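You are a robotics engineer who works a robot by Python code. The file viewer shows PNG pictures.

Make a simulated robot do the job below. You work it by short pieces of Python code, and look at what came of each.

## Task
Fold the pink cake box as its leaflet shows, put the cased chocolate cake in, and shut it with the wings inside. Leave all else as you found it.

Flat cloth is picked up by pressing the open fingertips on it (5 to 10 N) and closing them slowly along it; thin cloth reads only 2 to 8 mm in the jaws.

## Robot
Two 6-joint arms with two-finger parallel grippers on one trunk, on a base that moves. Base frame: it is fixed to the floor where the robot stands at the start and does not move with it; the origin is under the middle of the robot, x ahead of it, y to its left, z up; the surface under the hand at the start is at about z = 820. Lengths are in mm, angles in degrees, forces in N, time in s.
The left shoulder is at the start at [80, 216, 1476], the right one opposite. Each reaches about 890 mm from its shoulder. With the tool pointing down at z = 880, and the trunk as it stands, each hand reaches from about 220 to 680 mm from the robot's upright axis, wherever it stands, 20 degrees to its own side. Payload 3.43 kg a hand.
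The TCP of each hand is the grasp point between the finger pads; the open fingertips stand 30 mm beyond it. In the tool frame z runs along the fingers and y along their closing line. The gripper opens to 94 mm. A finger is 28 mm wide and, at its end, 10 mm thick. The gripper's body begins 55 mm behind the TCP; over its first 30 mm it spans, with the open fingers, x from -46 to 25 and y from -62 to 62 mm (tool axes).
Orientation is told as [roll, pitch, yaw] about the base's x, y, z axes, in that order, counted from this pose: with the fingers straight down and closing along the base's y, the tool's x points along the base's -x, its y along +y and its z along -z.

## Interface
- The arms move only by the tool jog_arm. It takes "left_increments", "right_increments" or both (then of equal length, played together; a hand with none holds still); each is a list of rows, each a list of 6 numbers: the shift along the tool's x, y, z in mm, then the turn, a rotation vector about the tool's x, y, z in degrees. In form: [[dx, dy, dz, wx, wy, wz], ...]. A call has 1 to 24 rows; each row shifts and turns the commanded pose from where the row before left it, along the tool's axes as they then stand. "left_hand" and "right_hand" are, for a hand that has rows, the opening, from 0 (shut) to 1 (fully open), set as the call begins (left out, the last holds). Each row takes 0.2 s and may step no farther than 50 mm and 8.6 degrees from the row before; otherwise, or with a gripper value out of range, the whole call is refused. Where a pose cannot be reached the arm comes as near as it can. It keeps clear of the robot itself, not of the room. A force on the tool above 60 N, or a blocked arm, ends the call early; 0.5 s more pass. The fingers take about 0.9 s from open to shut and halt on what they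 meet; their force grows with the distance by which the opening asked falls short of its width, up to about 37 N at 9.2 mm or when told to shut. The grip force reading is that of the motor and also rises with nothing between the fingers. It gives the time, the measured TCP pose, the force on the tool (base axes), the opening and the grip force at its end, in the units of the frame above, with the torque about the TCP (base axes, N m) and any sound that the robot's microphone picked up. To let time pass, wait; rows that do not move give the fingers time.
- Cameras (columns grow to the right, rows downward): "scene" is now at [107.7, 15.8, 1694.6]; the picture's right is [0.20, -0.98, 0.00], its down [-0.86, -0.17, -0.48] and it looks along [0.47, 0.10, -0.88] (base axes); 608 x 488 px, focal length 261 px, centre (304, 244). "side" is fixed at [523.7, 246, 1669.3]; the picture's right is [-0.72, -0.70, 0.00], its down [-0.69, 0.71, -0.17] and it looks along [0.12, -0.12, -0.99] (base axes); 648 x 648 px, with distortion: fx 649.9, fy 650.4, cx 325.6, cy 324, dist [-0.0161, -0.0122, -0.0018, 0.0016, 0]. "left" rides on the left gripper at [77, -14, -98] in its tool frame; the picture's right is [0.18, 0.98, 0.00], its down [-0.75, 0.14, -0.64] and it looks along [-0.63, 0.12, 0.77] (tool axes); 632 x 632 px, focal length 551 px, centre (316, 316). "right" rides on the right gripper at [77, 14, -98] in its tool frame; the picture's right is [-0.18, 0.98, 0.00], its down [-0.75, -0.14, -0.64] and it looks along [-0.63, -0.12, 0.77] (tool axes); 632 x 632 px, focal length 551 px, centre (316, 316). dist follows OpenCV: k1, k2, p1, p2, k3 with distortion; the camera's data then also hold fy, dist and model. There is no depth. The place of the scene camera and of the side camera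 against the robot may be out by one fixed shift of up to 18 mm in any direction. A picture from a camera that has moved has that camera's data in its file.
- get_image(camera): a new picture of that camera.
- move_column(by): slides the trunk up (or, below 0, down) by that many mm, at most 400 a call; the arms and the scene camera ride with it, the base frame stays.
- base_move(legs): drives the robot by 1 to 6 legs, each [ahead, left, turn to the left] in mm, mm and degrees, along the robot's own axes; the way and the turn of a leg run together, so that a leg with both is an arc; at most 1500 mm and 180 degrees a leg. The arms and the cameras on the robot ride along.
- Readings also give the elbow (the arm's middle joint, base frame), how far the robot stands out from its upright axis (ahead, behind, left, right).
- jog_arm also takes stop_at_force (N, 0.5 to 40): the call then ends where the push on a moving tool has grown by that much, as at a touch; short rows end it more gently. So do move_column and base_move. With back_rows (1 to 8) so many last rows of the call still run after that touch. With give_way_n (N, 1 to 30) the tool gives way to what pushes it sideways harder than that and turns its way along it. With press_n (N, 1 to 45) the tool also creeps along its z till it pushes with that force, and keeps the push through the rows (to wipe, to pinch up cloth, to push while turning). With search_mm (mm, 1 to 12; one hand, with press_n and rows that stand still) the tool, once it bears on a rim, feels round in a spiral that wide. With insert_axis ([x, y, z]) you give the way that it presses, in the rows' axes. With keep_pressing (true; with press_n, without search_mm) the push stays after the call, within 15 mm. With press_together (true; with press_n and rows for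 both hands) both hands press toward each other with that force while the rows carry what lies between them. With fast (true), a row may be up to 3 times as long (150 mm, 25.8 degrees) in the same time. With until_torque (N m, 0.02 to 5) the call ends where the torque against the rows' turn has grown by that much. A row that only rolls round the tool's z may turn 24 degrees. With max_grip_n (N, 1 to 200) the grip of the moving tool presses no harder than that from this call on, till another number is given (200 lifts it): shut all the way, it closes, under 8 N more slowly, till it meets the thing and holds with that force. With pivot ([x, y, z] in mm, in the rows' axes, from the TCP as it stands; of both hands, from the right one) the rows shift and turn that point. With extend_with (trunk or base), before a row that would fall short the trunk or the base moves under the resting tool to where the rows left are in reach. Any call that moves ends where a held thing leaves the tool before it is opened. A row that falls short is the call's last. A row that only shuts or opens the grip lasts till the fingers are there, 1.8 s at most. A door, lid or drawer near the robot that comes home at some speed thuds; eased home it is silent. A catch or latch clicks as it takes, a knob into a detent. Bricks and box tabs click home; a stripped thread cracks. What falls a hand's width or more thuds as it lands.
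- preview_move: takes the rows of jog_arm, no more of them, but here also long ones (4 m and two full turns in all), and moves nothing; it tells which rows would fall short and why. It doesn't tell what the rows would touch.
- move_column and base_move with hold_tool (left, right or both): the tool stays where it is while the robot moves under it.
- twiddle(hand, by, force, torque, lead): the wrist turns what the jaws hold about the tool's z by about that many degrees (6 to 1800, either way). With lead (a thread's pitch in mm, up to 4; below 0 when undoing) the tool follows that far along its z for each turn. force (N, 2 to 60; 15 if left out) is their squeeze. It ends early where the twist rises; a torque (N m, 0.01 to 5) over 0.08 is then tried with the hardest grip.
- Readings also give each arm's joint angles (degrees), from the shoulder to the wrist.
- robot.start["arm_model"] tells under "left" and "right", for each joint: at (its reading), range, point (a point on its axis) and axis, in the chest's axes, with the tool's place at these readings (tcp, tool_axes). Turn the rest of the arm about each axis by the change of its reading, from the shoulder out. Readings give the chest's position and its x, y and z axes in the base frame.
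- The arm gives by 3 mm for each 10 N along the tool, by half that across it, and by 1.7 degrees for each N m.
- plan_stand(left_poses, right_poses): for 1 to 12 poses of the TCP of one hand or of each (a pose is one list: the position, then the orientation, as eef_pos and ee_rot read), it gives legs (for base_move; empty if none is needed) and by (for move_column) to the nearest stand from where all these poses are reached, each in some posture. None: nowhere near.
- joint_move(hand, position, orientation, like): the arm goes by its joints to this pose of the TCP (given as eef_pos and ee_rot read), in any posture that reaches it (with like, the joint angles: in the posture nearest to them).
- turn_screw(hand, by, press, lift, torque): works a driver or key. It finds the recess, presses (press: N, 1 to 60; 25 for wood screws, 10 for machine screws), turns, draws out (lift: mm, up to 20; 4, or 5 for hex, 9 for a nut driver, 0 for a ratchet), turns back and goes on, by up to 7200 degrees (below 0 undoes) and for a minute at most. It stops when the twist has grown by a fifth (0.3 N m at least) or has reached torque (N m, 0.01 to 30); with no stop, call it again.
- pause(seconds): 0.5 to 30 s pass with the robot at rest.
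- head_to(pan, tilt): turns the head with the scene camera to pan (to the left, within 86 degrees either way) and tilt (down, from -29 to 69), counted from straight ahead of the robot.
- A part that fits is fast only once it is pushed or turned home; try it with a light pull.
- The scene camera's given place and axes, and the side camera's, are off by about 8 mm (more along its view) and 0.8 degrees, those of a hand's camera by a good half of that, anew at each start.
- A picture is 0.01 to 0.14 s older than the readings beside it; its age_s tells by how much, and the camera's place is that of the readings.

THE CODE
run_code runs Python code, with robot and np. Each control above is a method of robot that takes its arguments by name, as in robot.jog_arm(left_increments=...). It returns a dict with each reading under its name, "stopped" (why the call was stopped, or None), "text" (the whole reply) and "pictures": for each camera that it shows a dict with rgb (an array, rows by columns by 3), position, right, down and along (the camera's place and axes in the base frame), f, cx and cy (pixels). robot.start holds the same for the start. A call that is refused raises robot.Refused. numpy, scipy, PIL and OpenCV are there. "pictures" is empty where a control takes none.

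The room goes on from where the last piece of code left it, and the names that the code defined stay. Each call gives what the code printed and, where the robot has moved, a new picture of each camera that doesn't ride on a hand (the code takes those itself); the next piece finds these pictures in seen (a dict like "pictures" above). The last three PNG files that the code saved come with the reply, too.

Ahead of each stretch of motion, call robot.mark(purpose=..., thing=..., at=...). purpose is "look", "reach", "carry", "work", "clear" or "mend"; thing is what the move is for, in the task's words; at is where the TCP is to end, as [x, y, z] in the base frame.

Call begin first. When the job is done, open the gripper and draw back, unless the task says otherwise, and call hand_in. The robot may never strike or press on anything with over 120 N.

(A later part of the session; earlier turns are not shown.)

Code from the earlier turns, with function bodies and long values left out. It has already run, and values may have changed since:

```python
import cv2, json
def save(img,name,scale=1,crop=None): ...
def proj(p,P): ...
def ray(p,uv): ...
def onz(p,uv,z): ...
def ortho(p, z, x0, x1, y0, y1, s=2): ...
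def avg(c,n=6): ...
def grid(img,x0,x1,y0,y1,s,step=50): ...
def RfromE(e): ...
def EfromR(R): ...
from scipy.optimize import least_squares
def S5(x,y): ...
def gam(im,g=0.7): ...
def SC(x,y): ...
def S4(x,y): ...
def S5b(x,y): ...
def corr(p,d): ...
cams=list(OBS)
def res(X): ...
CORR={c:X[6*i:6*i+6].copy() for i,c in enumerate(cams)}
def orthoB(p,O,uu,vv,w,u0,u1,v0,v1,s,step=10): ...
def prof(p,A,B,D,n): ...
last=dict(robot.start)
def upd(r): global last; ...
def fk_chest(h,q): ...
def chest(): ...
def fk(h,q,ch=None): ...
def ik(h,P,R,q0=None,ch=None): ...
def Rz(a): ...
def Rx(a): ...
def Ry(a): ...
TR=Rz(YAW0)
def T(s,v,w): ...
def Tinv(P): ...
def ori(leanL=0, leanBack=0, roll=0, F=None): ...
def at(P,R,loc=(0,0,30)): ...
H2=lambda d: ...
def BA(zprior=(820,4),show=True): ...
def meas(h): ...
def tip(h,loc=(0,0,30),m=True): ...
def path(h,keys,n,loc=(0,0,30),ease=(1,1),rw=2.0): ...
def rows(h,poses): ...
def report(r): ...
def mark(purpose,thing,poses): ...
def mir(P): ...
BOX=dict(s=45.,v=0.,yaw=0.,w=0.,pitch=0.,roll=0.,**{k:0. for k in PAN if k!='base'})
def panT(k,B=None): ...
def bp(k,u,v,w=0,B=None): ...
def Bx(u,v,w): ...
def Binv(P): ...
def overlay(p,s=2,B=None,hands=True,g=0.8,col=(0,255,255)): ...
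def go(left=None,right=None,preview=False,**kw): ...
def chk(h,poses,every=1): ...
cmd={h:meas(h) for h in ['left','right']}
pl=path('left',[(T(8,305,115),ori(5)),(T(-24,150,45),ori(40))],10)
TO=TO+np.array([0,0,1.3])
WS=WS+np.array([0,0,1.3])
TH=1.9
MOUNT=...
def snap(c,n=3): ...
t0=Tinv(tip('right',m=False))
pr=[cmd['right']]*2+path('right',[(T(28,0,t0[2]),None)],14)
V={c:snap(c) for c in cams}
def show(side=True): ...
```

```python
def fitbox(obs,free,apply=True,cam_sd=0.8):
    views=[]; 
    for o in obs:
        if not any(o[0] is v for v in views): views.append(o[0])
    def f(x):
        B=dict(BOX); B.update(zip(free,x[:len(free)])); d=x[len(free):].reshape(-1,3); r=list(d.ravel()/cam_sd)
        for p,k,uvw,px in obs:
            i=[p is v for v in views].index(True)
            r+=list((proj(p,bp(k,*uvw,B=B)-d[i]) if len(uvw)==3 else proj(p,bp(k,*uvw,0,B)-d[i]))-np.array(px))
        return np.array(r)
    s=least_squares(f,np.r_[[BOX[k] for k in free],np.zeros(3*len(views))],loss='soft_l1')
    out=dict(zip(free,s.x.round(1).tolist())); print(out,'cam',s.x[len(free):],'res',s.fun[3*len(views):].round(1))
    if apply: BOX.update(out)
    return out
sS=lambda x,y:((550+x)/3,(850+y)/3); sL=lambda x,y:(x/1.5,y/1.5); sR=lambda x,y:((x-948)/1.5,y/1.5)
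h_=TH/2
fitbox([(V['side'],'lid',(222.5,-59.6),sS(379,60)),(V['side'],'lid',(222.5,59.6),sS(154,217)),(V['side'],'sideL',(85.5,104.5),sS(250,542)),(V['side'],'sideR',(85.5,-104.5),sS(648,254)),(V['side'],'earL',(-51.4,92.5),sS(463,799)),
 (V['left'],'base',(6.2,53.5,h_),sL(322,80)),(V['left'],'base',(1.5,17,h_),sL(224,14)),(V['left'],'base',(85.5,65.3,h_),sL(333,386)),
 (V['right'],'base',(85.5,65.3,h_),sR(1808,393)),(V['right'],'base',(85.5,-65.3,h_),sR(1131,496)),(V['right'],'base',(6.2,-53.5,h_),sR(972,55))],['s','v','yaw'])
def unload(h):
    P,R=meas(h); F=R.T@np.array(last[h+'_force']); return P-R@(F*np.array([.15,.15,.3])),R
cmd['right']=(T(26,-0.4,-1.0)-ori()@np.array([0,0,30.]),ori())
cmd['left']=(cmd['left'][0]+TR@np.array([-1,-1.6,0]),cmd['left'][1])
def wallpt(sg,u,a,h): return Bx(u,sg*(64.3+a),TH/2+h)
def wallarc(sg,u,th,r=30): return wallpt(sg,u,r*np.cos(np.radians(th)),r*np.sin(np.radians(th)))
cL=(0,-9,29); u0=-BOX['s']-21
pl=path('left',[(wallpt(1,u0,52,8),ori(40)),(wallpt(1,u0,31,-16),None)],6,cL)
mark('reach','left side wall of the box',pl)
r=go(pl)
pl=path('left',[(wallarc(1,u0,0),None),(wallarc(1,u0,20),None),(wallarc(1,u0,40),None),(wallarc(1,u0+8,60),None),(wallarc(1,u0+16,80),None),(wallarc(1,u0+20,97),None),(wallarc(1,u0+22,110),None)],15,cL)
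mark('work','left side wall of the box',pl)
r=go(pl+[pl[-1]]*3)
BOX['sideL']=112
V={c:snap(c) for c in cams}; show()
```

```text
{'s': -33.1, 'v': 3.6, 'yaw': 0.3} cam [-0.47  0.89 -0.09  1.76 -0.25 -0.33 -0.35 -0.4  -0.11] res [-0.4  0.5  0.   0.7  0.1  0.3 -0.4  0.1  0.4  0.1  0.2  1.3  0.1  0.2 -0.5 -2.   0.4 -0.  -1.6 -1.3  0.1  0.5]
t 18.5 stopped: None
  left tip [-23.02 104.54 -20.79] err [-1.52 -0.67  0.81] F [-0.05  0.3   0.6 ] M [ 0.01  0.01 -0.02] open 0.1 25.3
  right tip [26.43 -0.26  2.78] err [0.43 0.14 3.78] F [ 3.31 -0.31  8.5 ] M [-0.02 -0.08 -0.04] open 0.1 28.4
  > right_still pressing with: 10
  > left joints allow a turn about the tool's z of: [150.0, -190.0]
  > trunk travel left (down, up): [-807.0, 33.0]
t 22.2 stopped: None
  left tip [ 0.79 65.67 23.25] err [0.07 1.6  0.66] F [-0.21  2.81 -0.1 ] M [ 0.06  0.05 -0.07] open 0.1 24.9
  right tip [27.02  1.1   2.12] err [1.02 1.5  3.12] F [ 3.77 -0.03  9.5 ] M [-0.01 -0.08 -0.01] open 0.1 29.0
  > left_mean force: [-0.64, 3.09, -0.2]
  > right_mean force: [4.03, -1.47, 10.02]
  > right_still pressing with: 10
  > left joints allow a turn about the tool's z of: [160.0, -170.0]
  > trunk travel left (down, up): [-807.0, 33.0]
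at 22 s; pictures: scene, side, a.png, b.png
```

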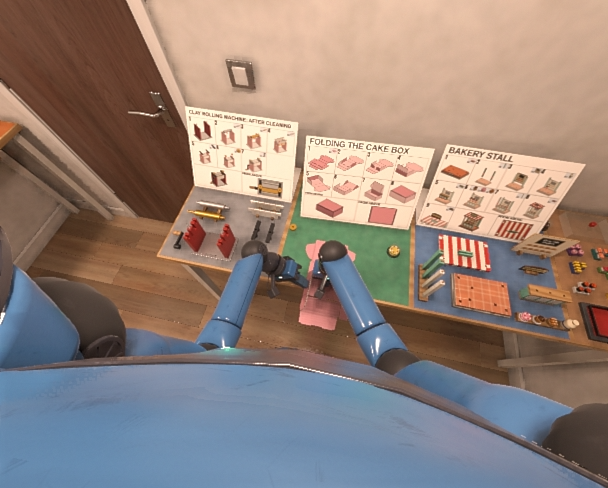

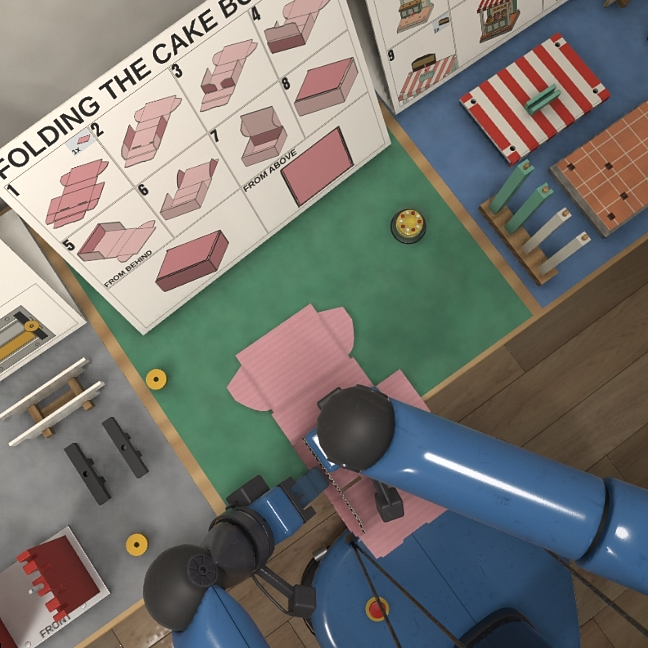

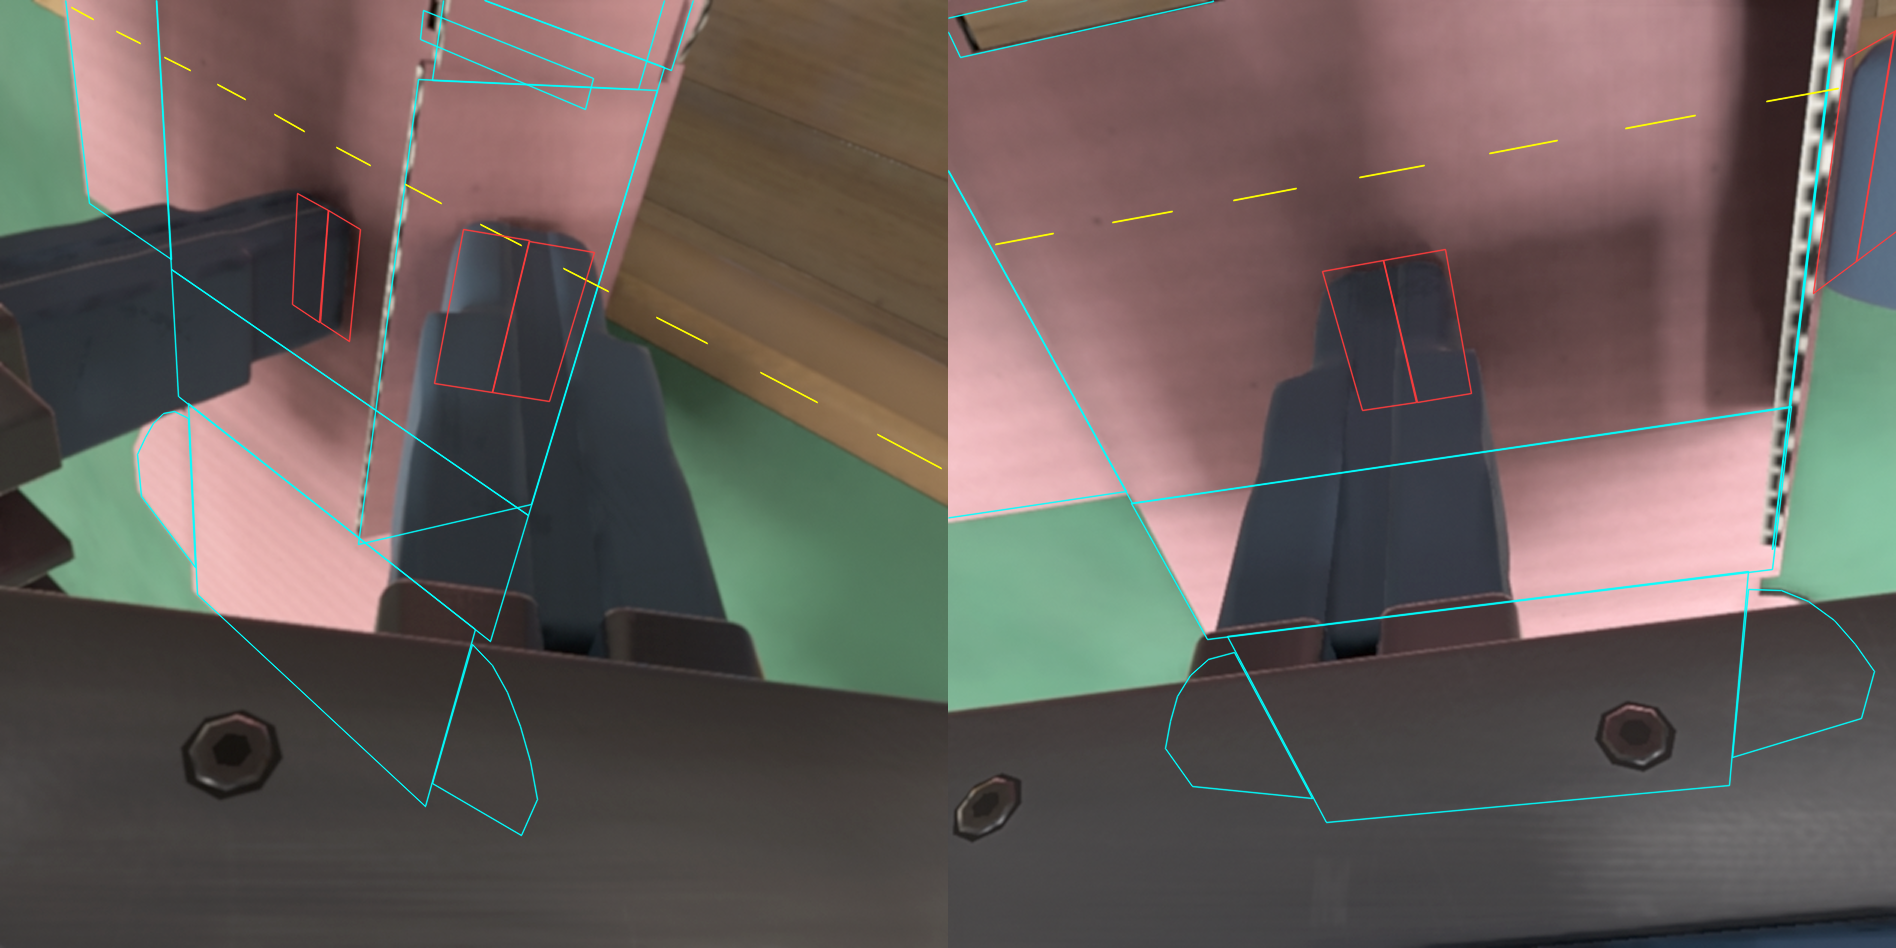

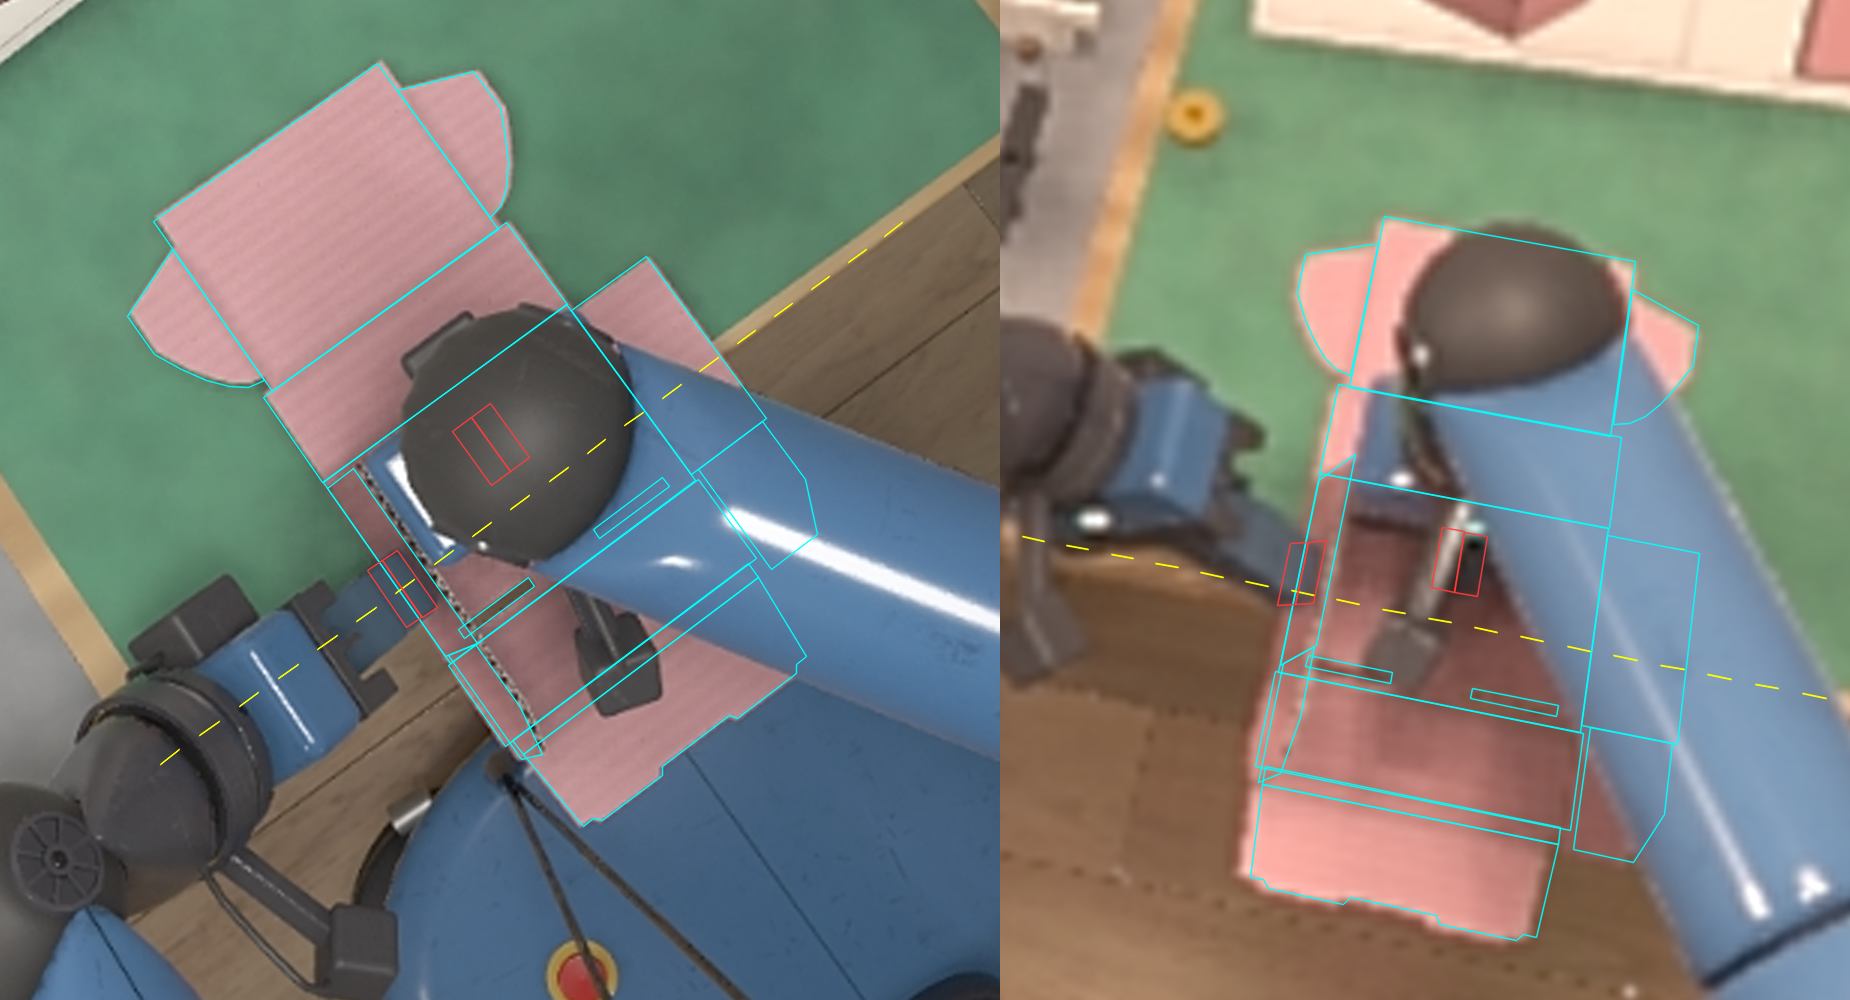

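```python
pl=path('left',[(wallpt(1,u0+24,8,33),None),(wallpt(1,u0+28,20,48),None)],5,cL)
mark('clear','left side wall of the box',pl)
r=go(pl)
BOX['sideL']=90
V={c:snap(c) for c in cams}; show()
```

```text
t 23.7 stopped: None
  left tip [ 7.62 93.97 42.24] err [ 1.06 -0.39 -0.15] F [-0.05 -0.82  0.4 ] M [0.01 0.04 0.02] open 0.1 25.0
  right tip [27.1   1.31  2.37] err [1.1  1.71 3.37] F [3.18 0.38 9.7 ] M [ 0.03 -0.07 -0.01] open 0.1 28.3
  > right_still pressing with: 10
  > left joints allow a turn about the tool's z of: [160.0, -180.0]
  > trunk travel left (down, up): [-807.0, 33.0]
at 24 s; pictures: scene, side, a.png, b.png
```

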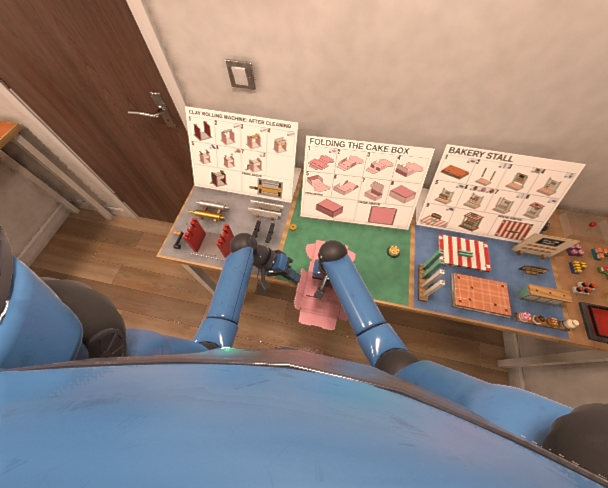

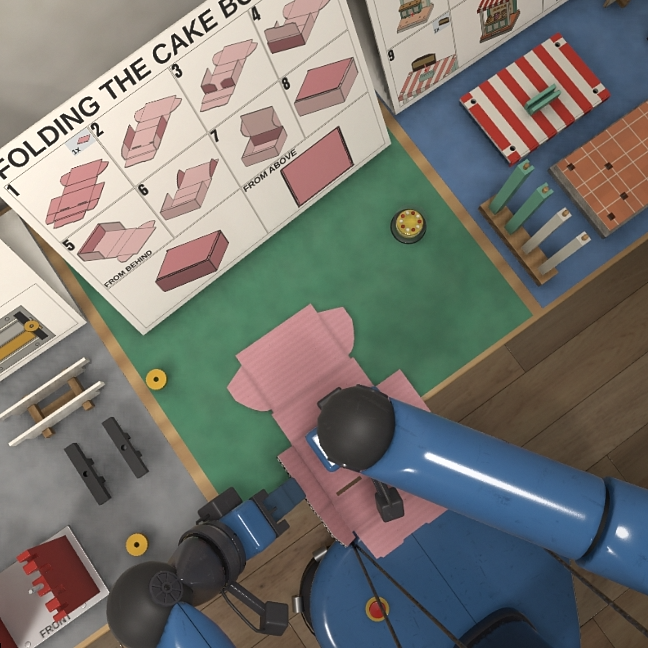

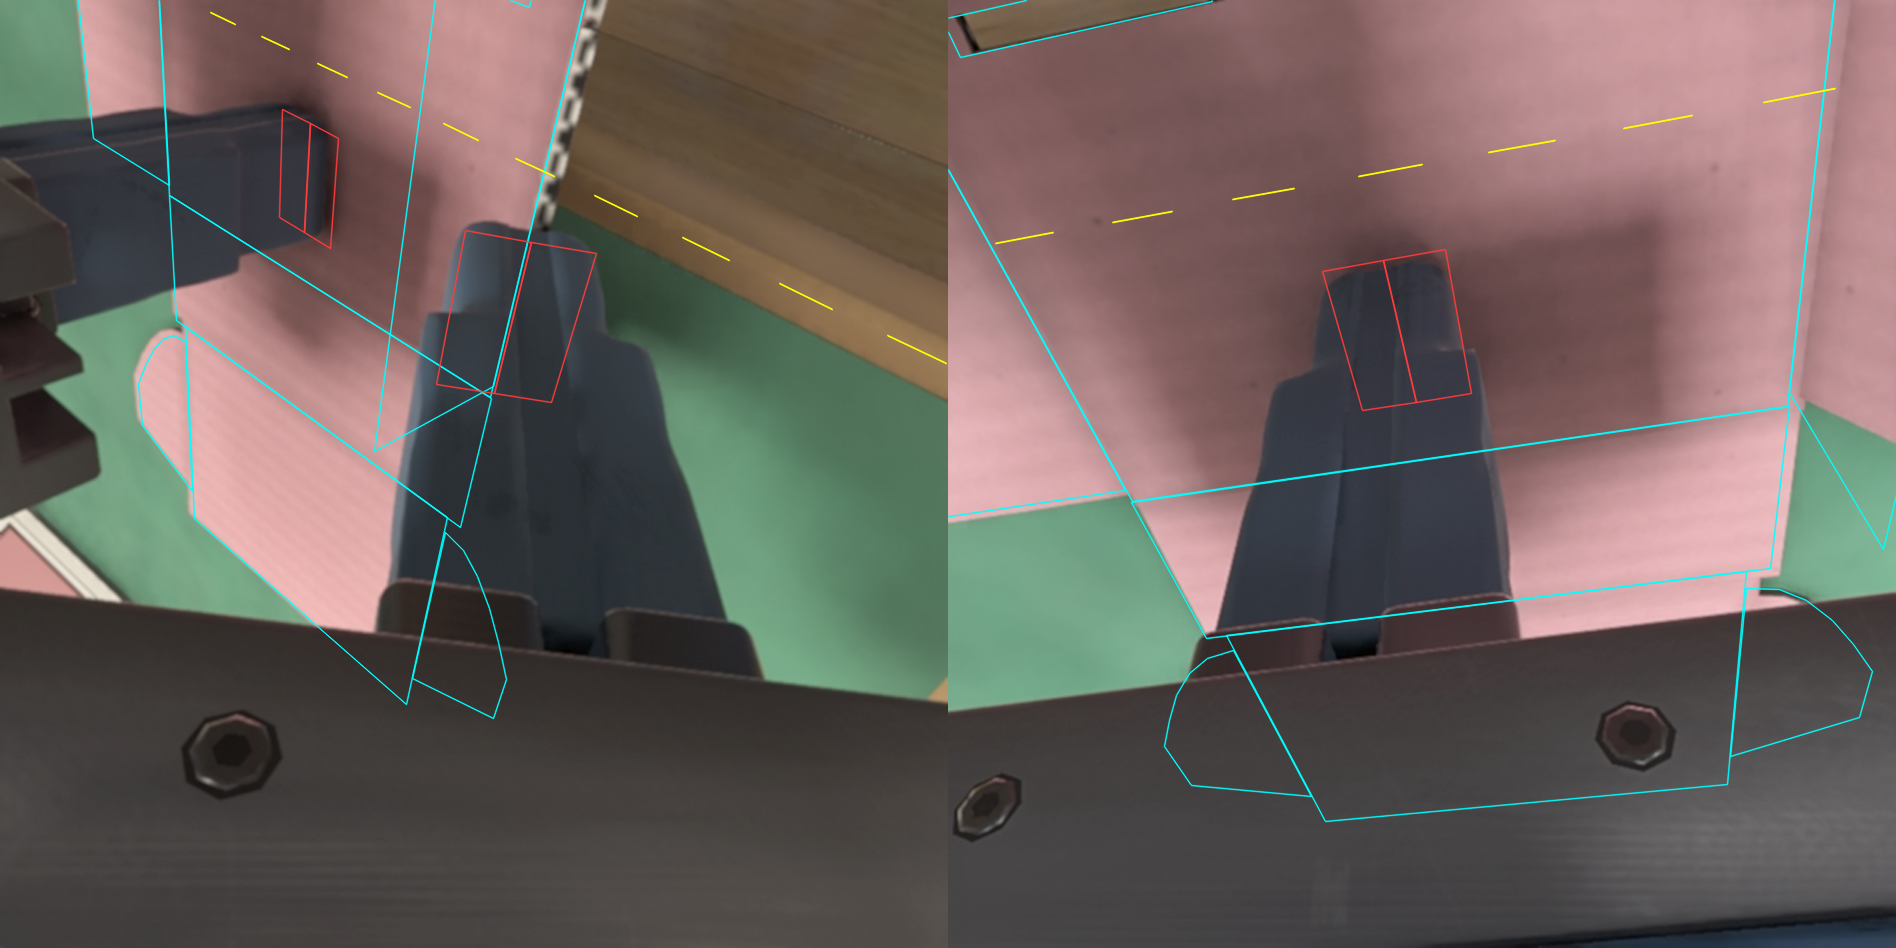

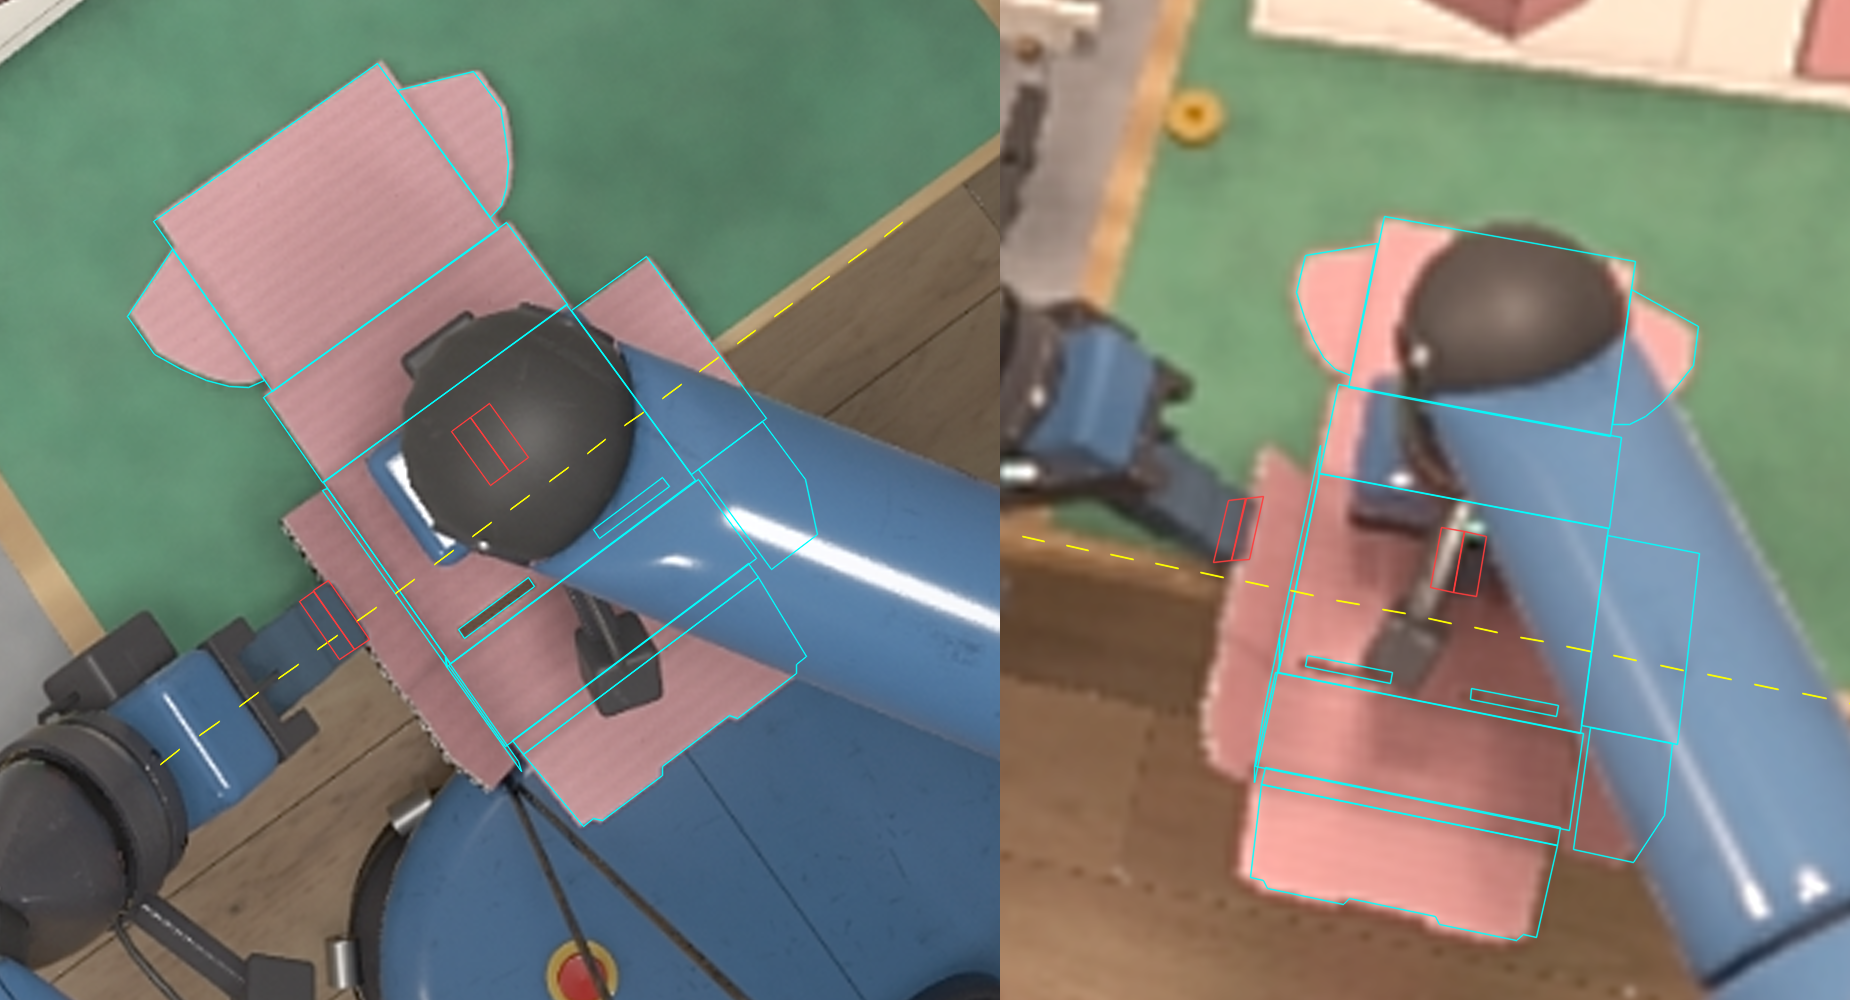

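```python
BOX['sideL']=55
fitbox([(V['side'],'sideL',(85.5,104.5),sS(282,522)),(V['side'],'earL',(-51.4,92.5),sS(486,788)),(V['side'],'lid',(222.5,59.6),sS(155,217)),(V['side'],'lid',(222.5,-59.6),sS(380,60))],['sideL','earL'])
print(Binv(tip('left',(0,9,29))),Binv(bp('sideL',40,104.5)))
V={c:snap(c) for c in cams}
save(np.hstack([overlay(V['side'],7)[3000:3900,1800:2700],cv2.resize(V['left']['rgb'],(900,900))]),'a.png')
```

```text
{'sideL': 56.8, 'earL': -2.7} cam [-0.27  1.04  0.02] res [-0.5 -0.7  0.5  1.5 -0.1  0.7 -0.5  0.5]
[41.24 97.69 37.23] [40.   86.31 34.59]
at 24 s; pictures: a.png
```

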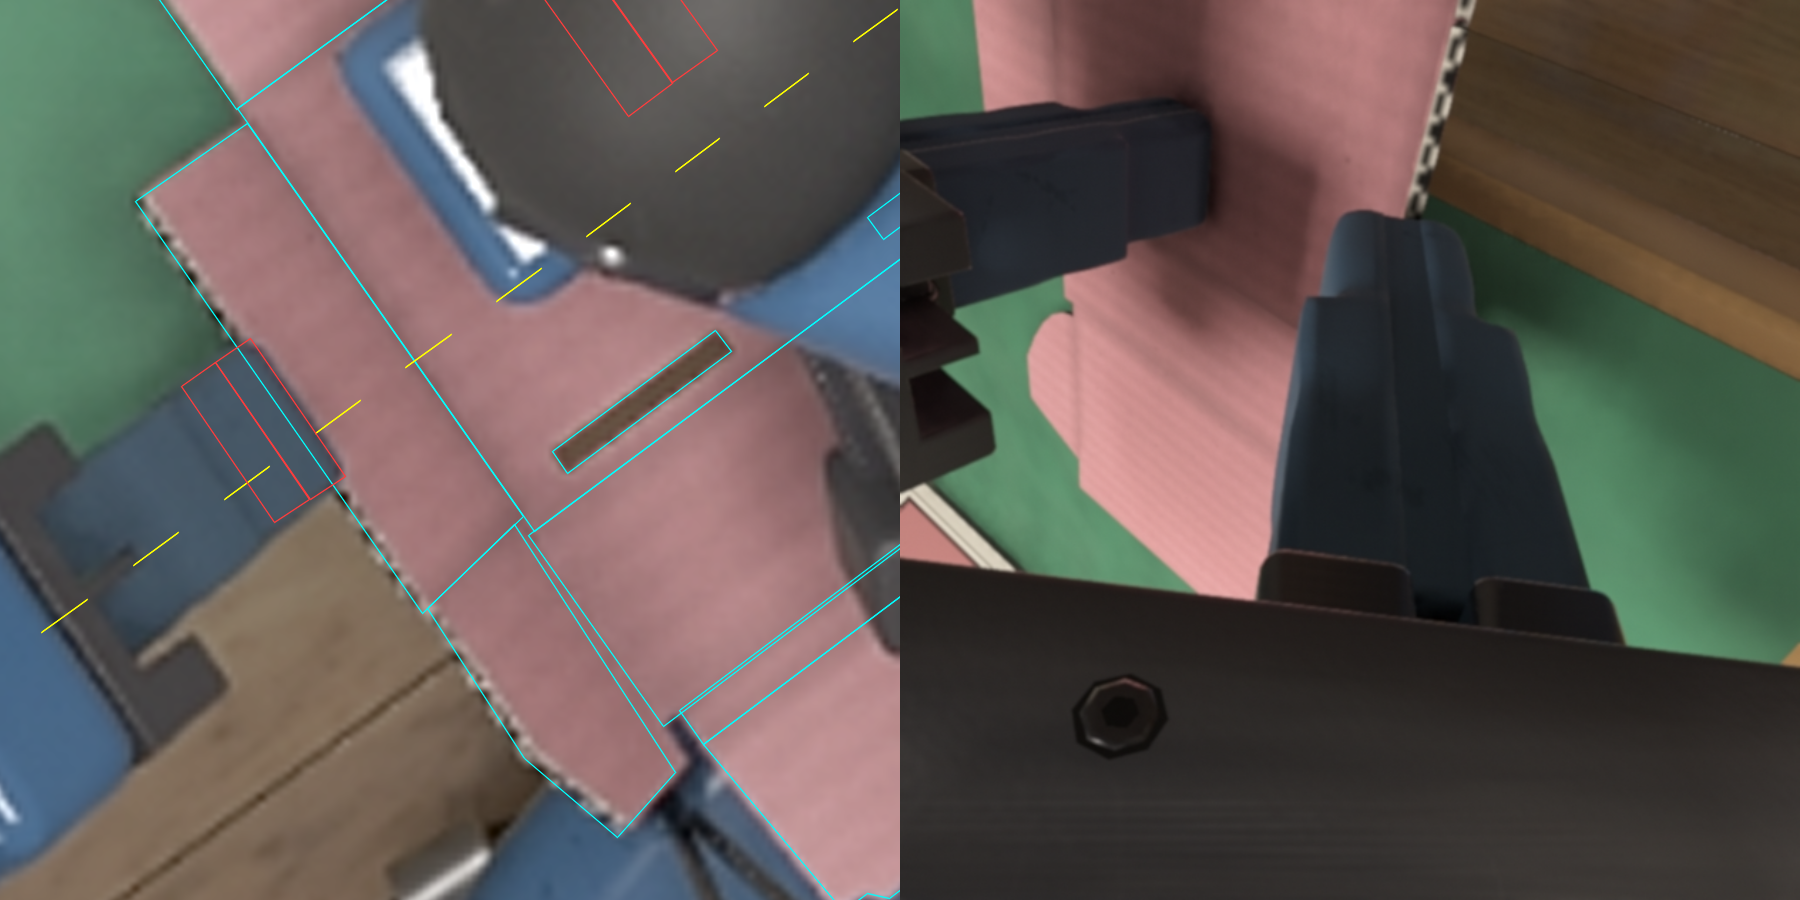

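```python
BOX['earL']=0; BOX['sideL']=58
def pushpose(th,r,lean,rc=4.0):
    """tip centre (a,h) in the fold plane so that the rounded fingertip touches the flap's outer face at radius r"""
    t=np.radians(th); l=np.radians(lean)
    d=np.array([np.cos(t),np.sin(t)]); n=np.array([np.sin(t),-np.cos(t)])  # outward normal
    z=np.array([-np.sin(l),-np.cos(l)]); y=np.array([np.cos(l),-np.sin(l)])
    cs=[sg*(10-rc)*y-rc*z for sg in (-1,1)]; c=min(cs,key=lambda c:c@n)
    return r*d+(TH/2+rc)*n-c
for th,r_ in [(52,33),(70,32),(90,32),(110,34),(128,38),(145,28)]: print(th,pushpose(th,r_,40))
u1=42
keys=[(wallpt(1,u1,32,30),None),(wallpt(1,u1,*pushpose(56,32,40)),None)]+[(wallpt(1,u1,*pushpose(th,r_,40)),None) for th,r_ in [(72,32),(90,32),(110,34),(128,38),(146,28)]]
pl=path('left',keys,14)
go(pl,preview=True)
mark('work','left side wall of the box',pl)
r=go(pl+[pl[-1]]*8)
r=upd(robot.pause(seconds=2)); report(r)
BOX['sideL']=145
V={c:snap(c,1) for c in cams}; show(False)
import shutil; shutil.copy('a.png','c.png')
pl=path('left',[(wallpt(1,u1,-15,38),None),(wallpt(1,u1,2,56),None)],6)
mark('clear','left side wall of the box',pl)
r=go(pl)
BOX['sideL']=80
V={c:snap(c) for c in cams}; show()
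```

```text
52 [26.24 16.04]
70 [17.62 21.46]
90 [ 6.98 25.08]
110 [-4.95 26.72]
128 [-17.47  26.07]
145 [-27.26  20.91]
left_increments 14 max 8.1 0.0
every row is in reach
t 28.4 stopped: None
  left tip [ 8.95 43.45 23.32] err [0.24 2.95 1.82] F [-1.38  6.46  2.8 ] M [ 0.14  0.03 -0.01] open 0.1 25.7
  right tip [25.5  -0.18  1.89] err [-0.5   0.22  2.89] F [ 3.62 -2.59  9.4 ] M [-0.08 -0.07  0.07] open 0.1 28.4
  > left_mean force: [0.36, 6.7, 2.52]
  > right_mean force: [2.3, -3.05, 9.81]
  > right_still pressing with: 10
  > left joints allow a turn about the tool's z of: [170.0, -170.0]
  > trunk travel left (down, up): [-807.0, 33.0]
t 30.4 stopped: None
  left tip [ 8.7  43.02 23.04] err [-0.    2.51  1.54] F [-1.6   6.01  2.4 ] M [ 0.13  0.07 -0.01] open 0.1 25.8
  right tip [25.57 -0.4   2.16] err [-0.43 -0.    3.16] F [ 2.94 -3.33  9.4 ] M [-0.02 -0.1   0.1 ] open 0.1 28.4
  > left_mean force: [-0.24, 6.5, 2.57]
  > right_mean force: [2.2, -3.28, 9.99]
  > right_still pressing with: 10
  > trunk travel left (down, up): [-807.0, 33.0]
t 32.0 stopped: None
  left tip [ 7.64 71.14 57.68] err [-0.91  1.02  0.73] F [-0.18 -0.13 -0.7 ] M [-0.01 -0.   -0.02] open 0.1 24.8
  right tip [25.85 -0.44  2.1 ] err [-0.15 -0.04  3.1 ] F [ 1.32 -1.69 10.6 ] M [ 0.01 -0.06 -0.01] open 0.1 28.6
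  > right_still pressing with: 10
  > left joints allow a turn about the tool's z of: [170.0, -170.0]
  > trunk travel left (down, up): [-807.0, 33.0]
at 32 s; pictures: scene, side, c.png, a.png, b.png
```

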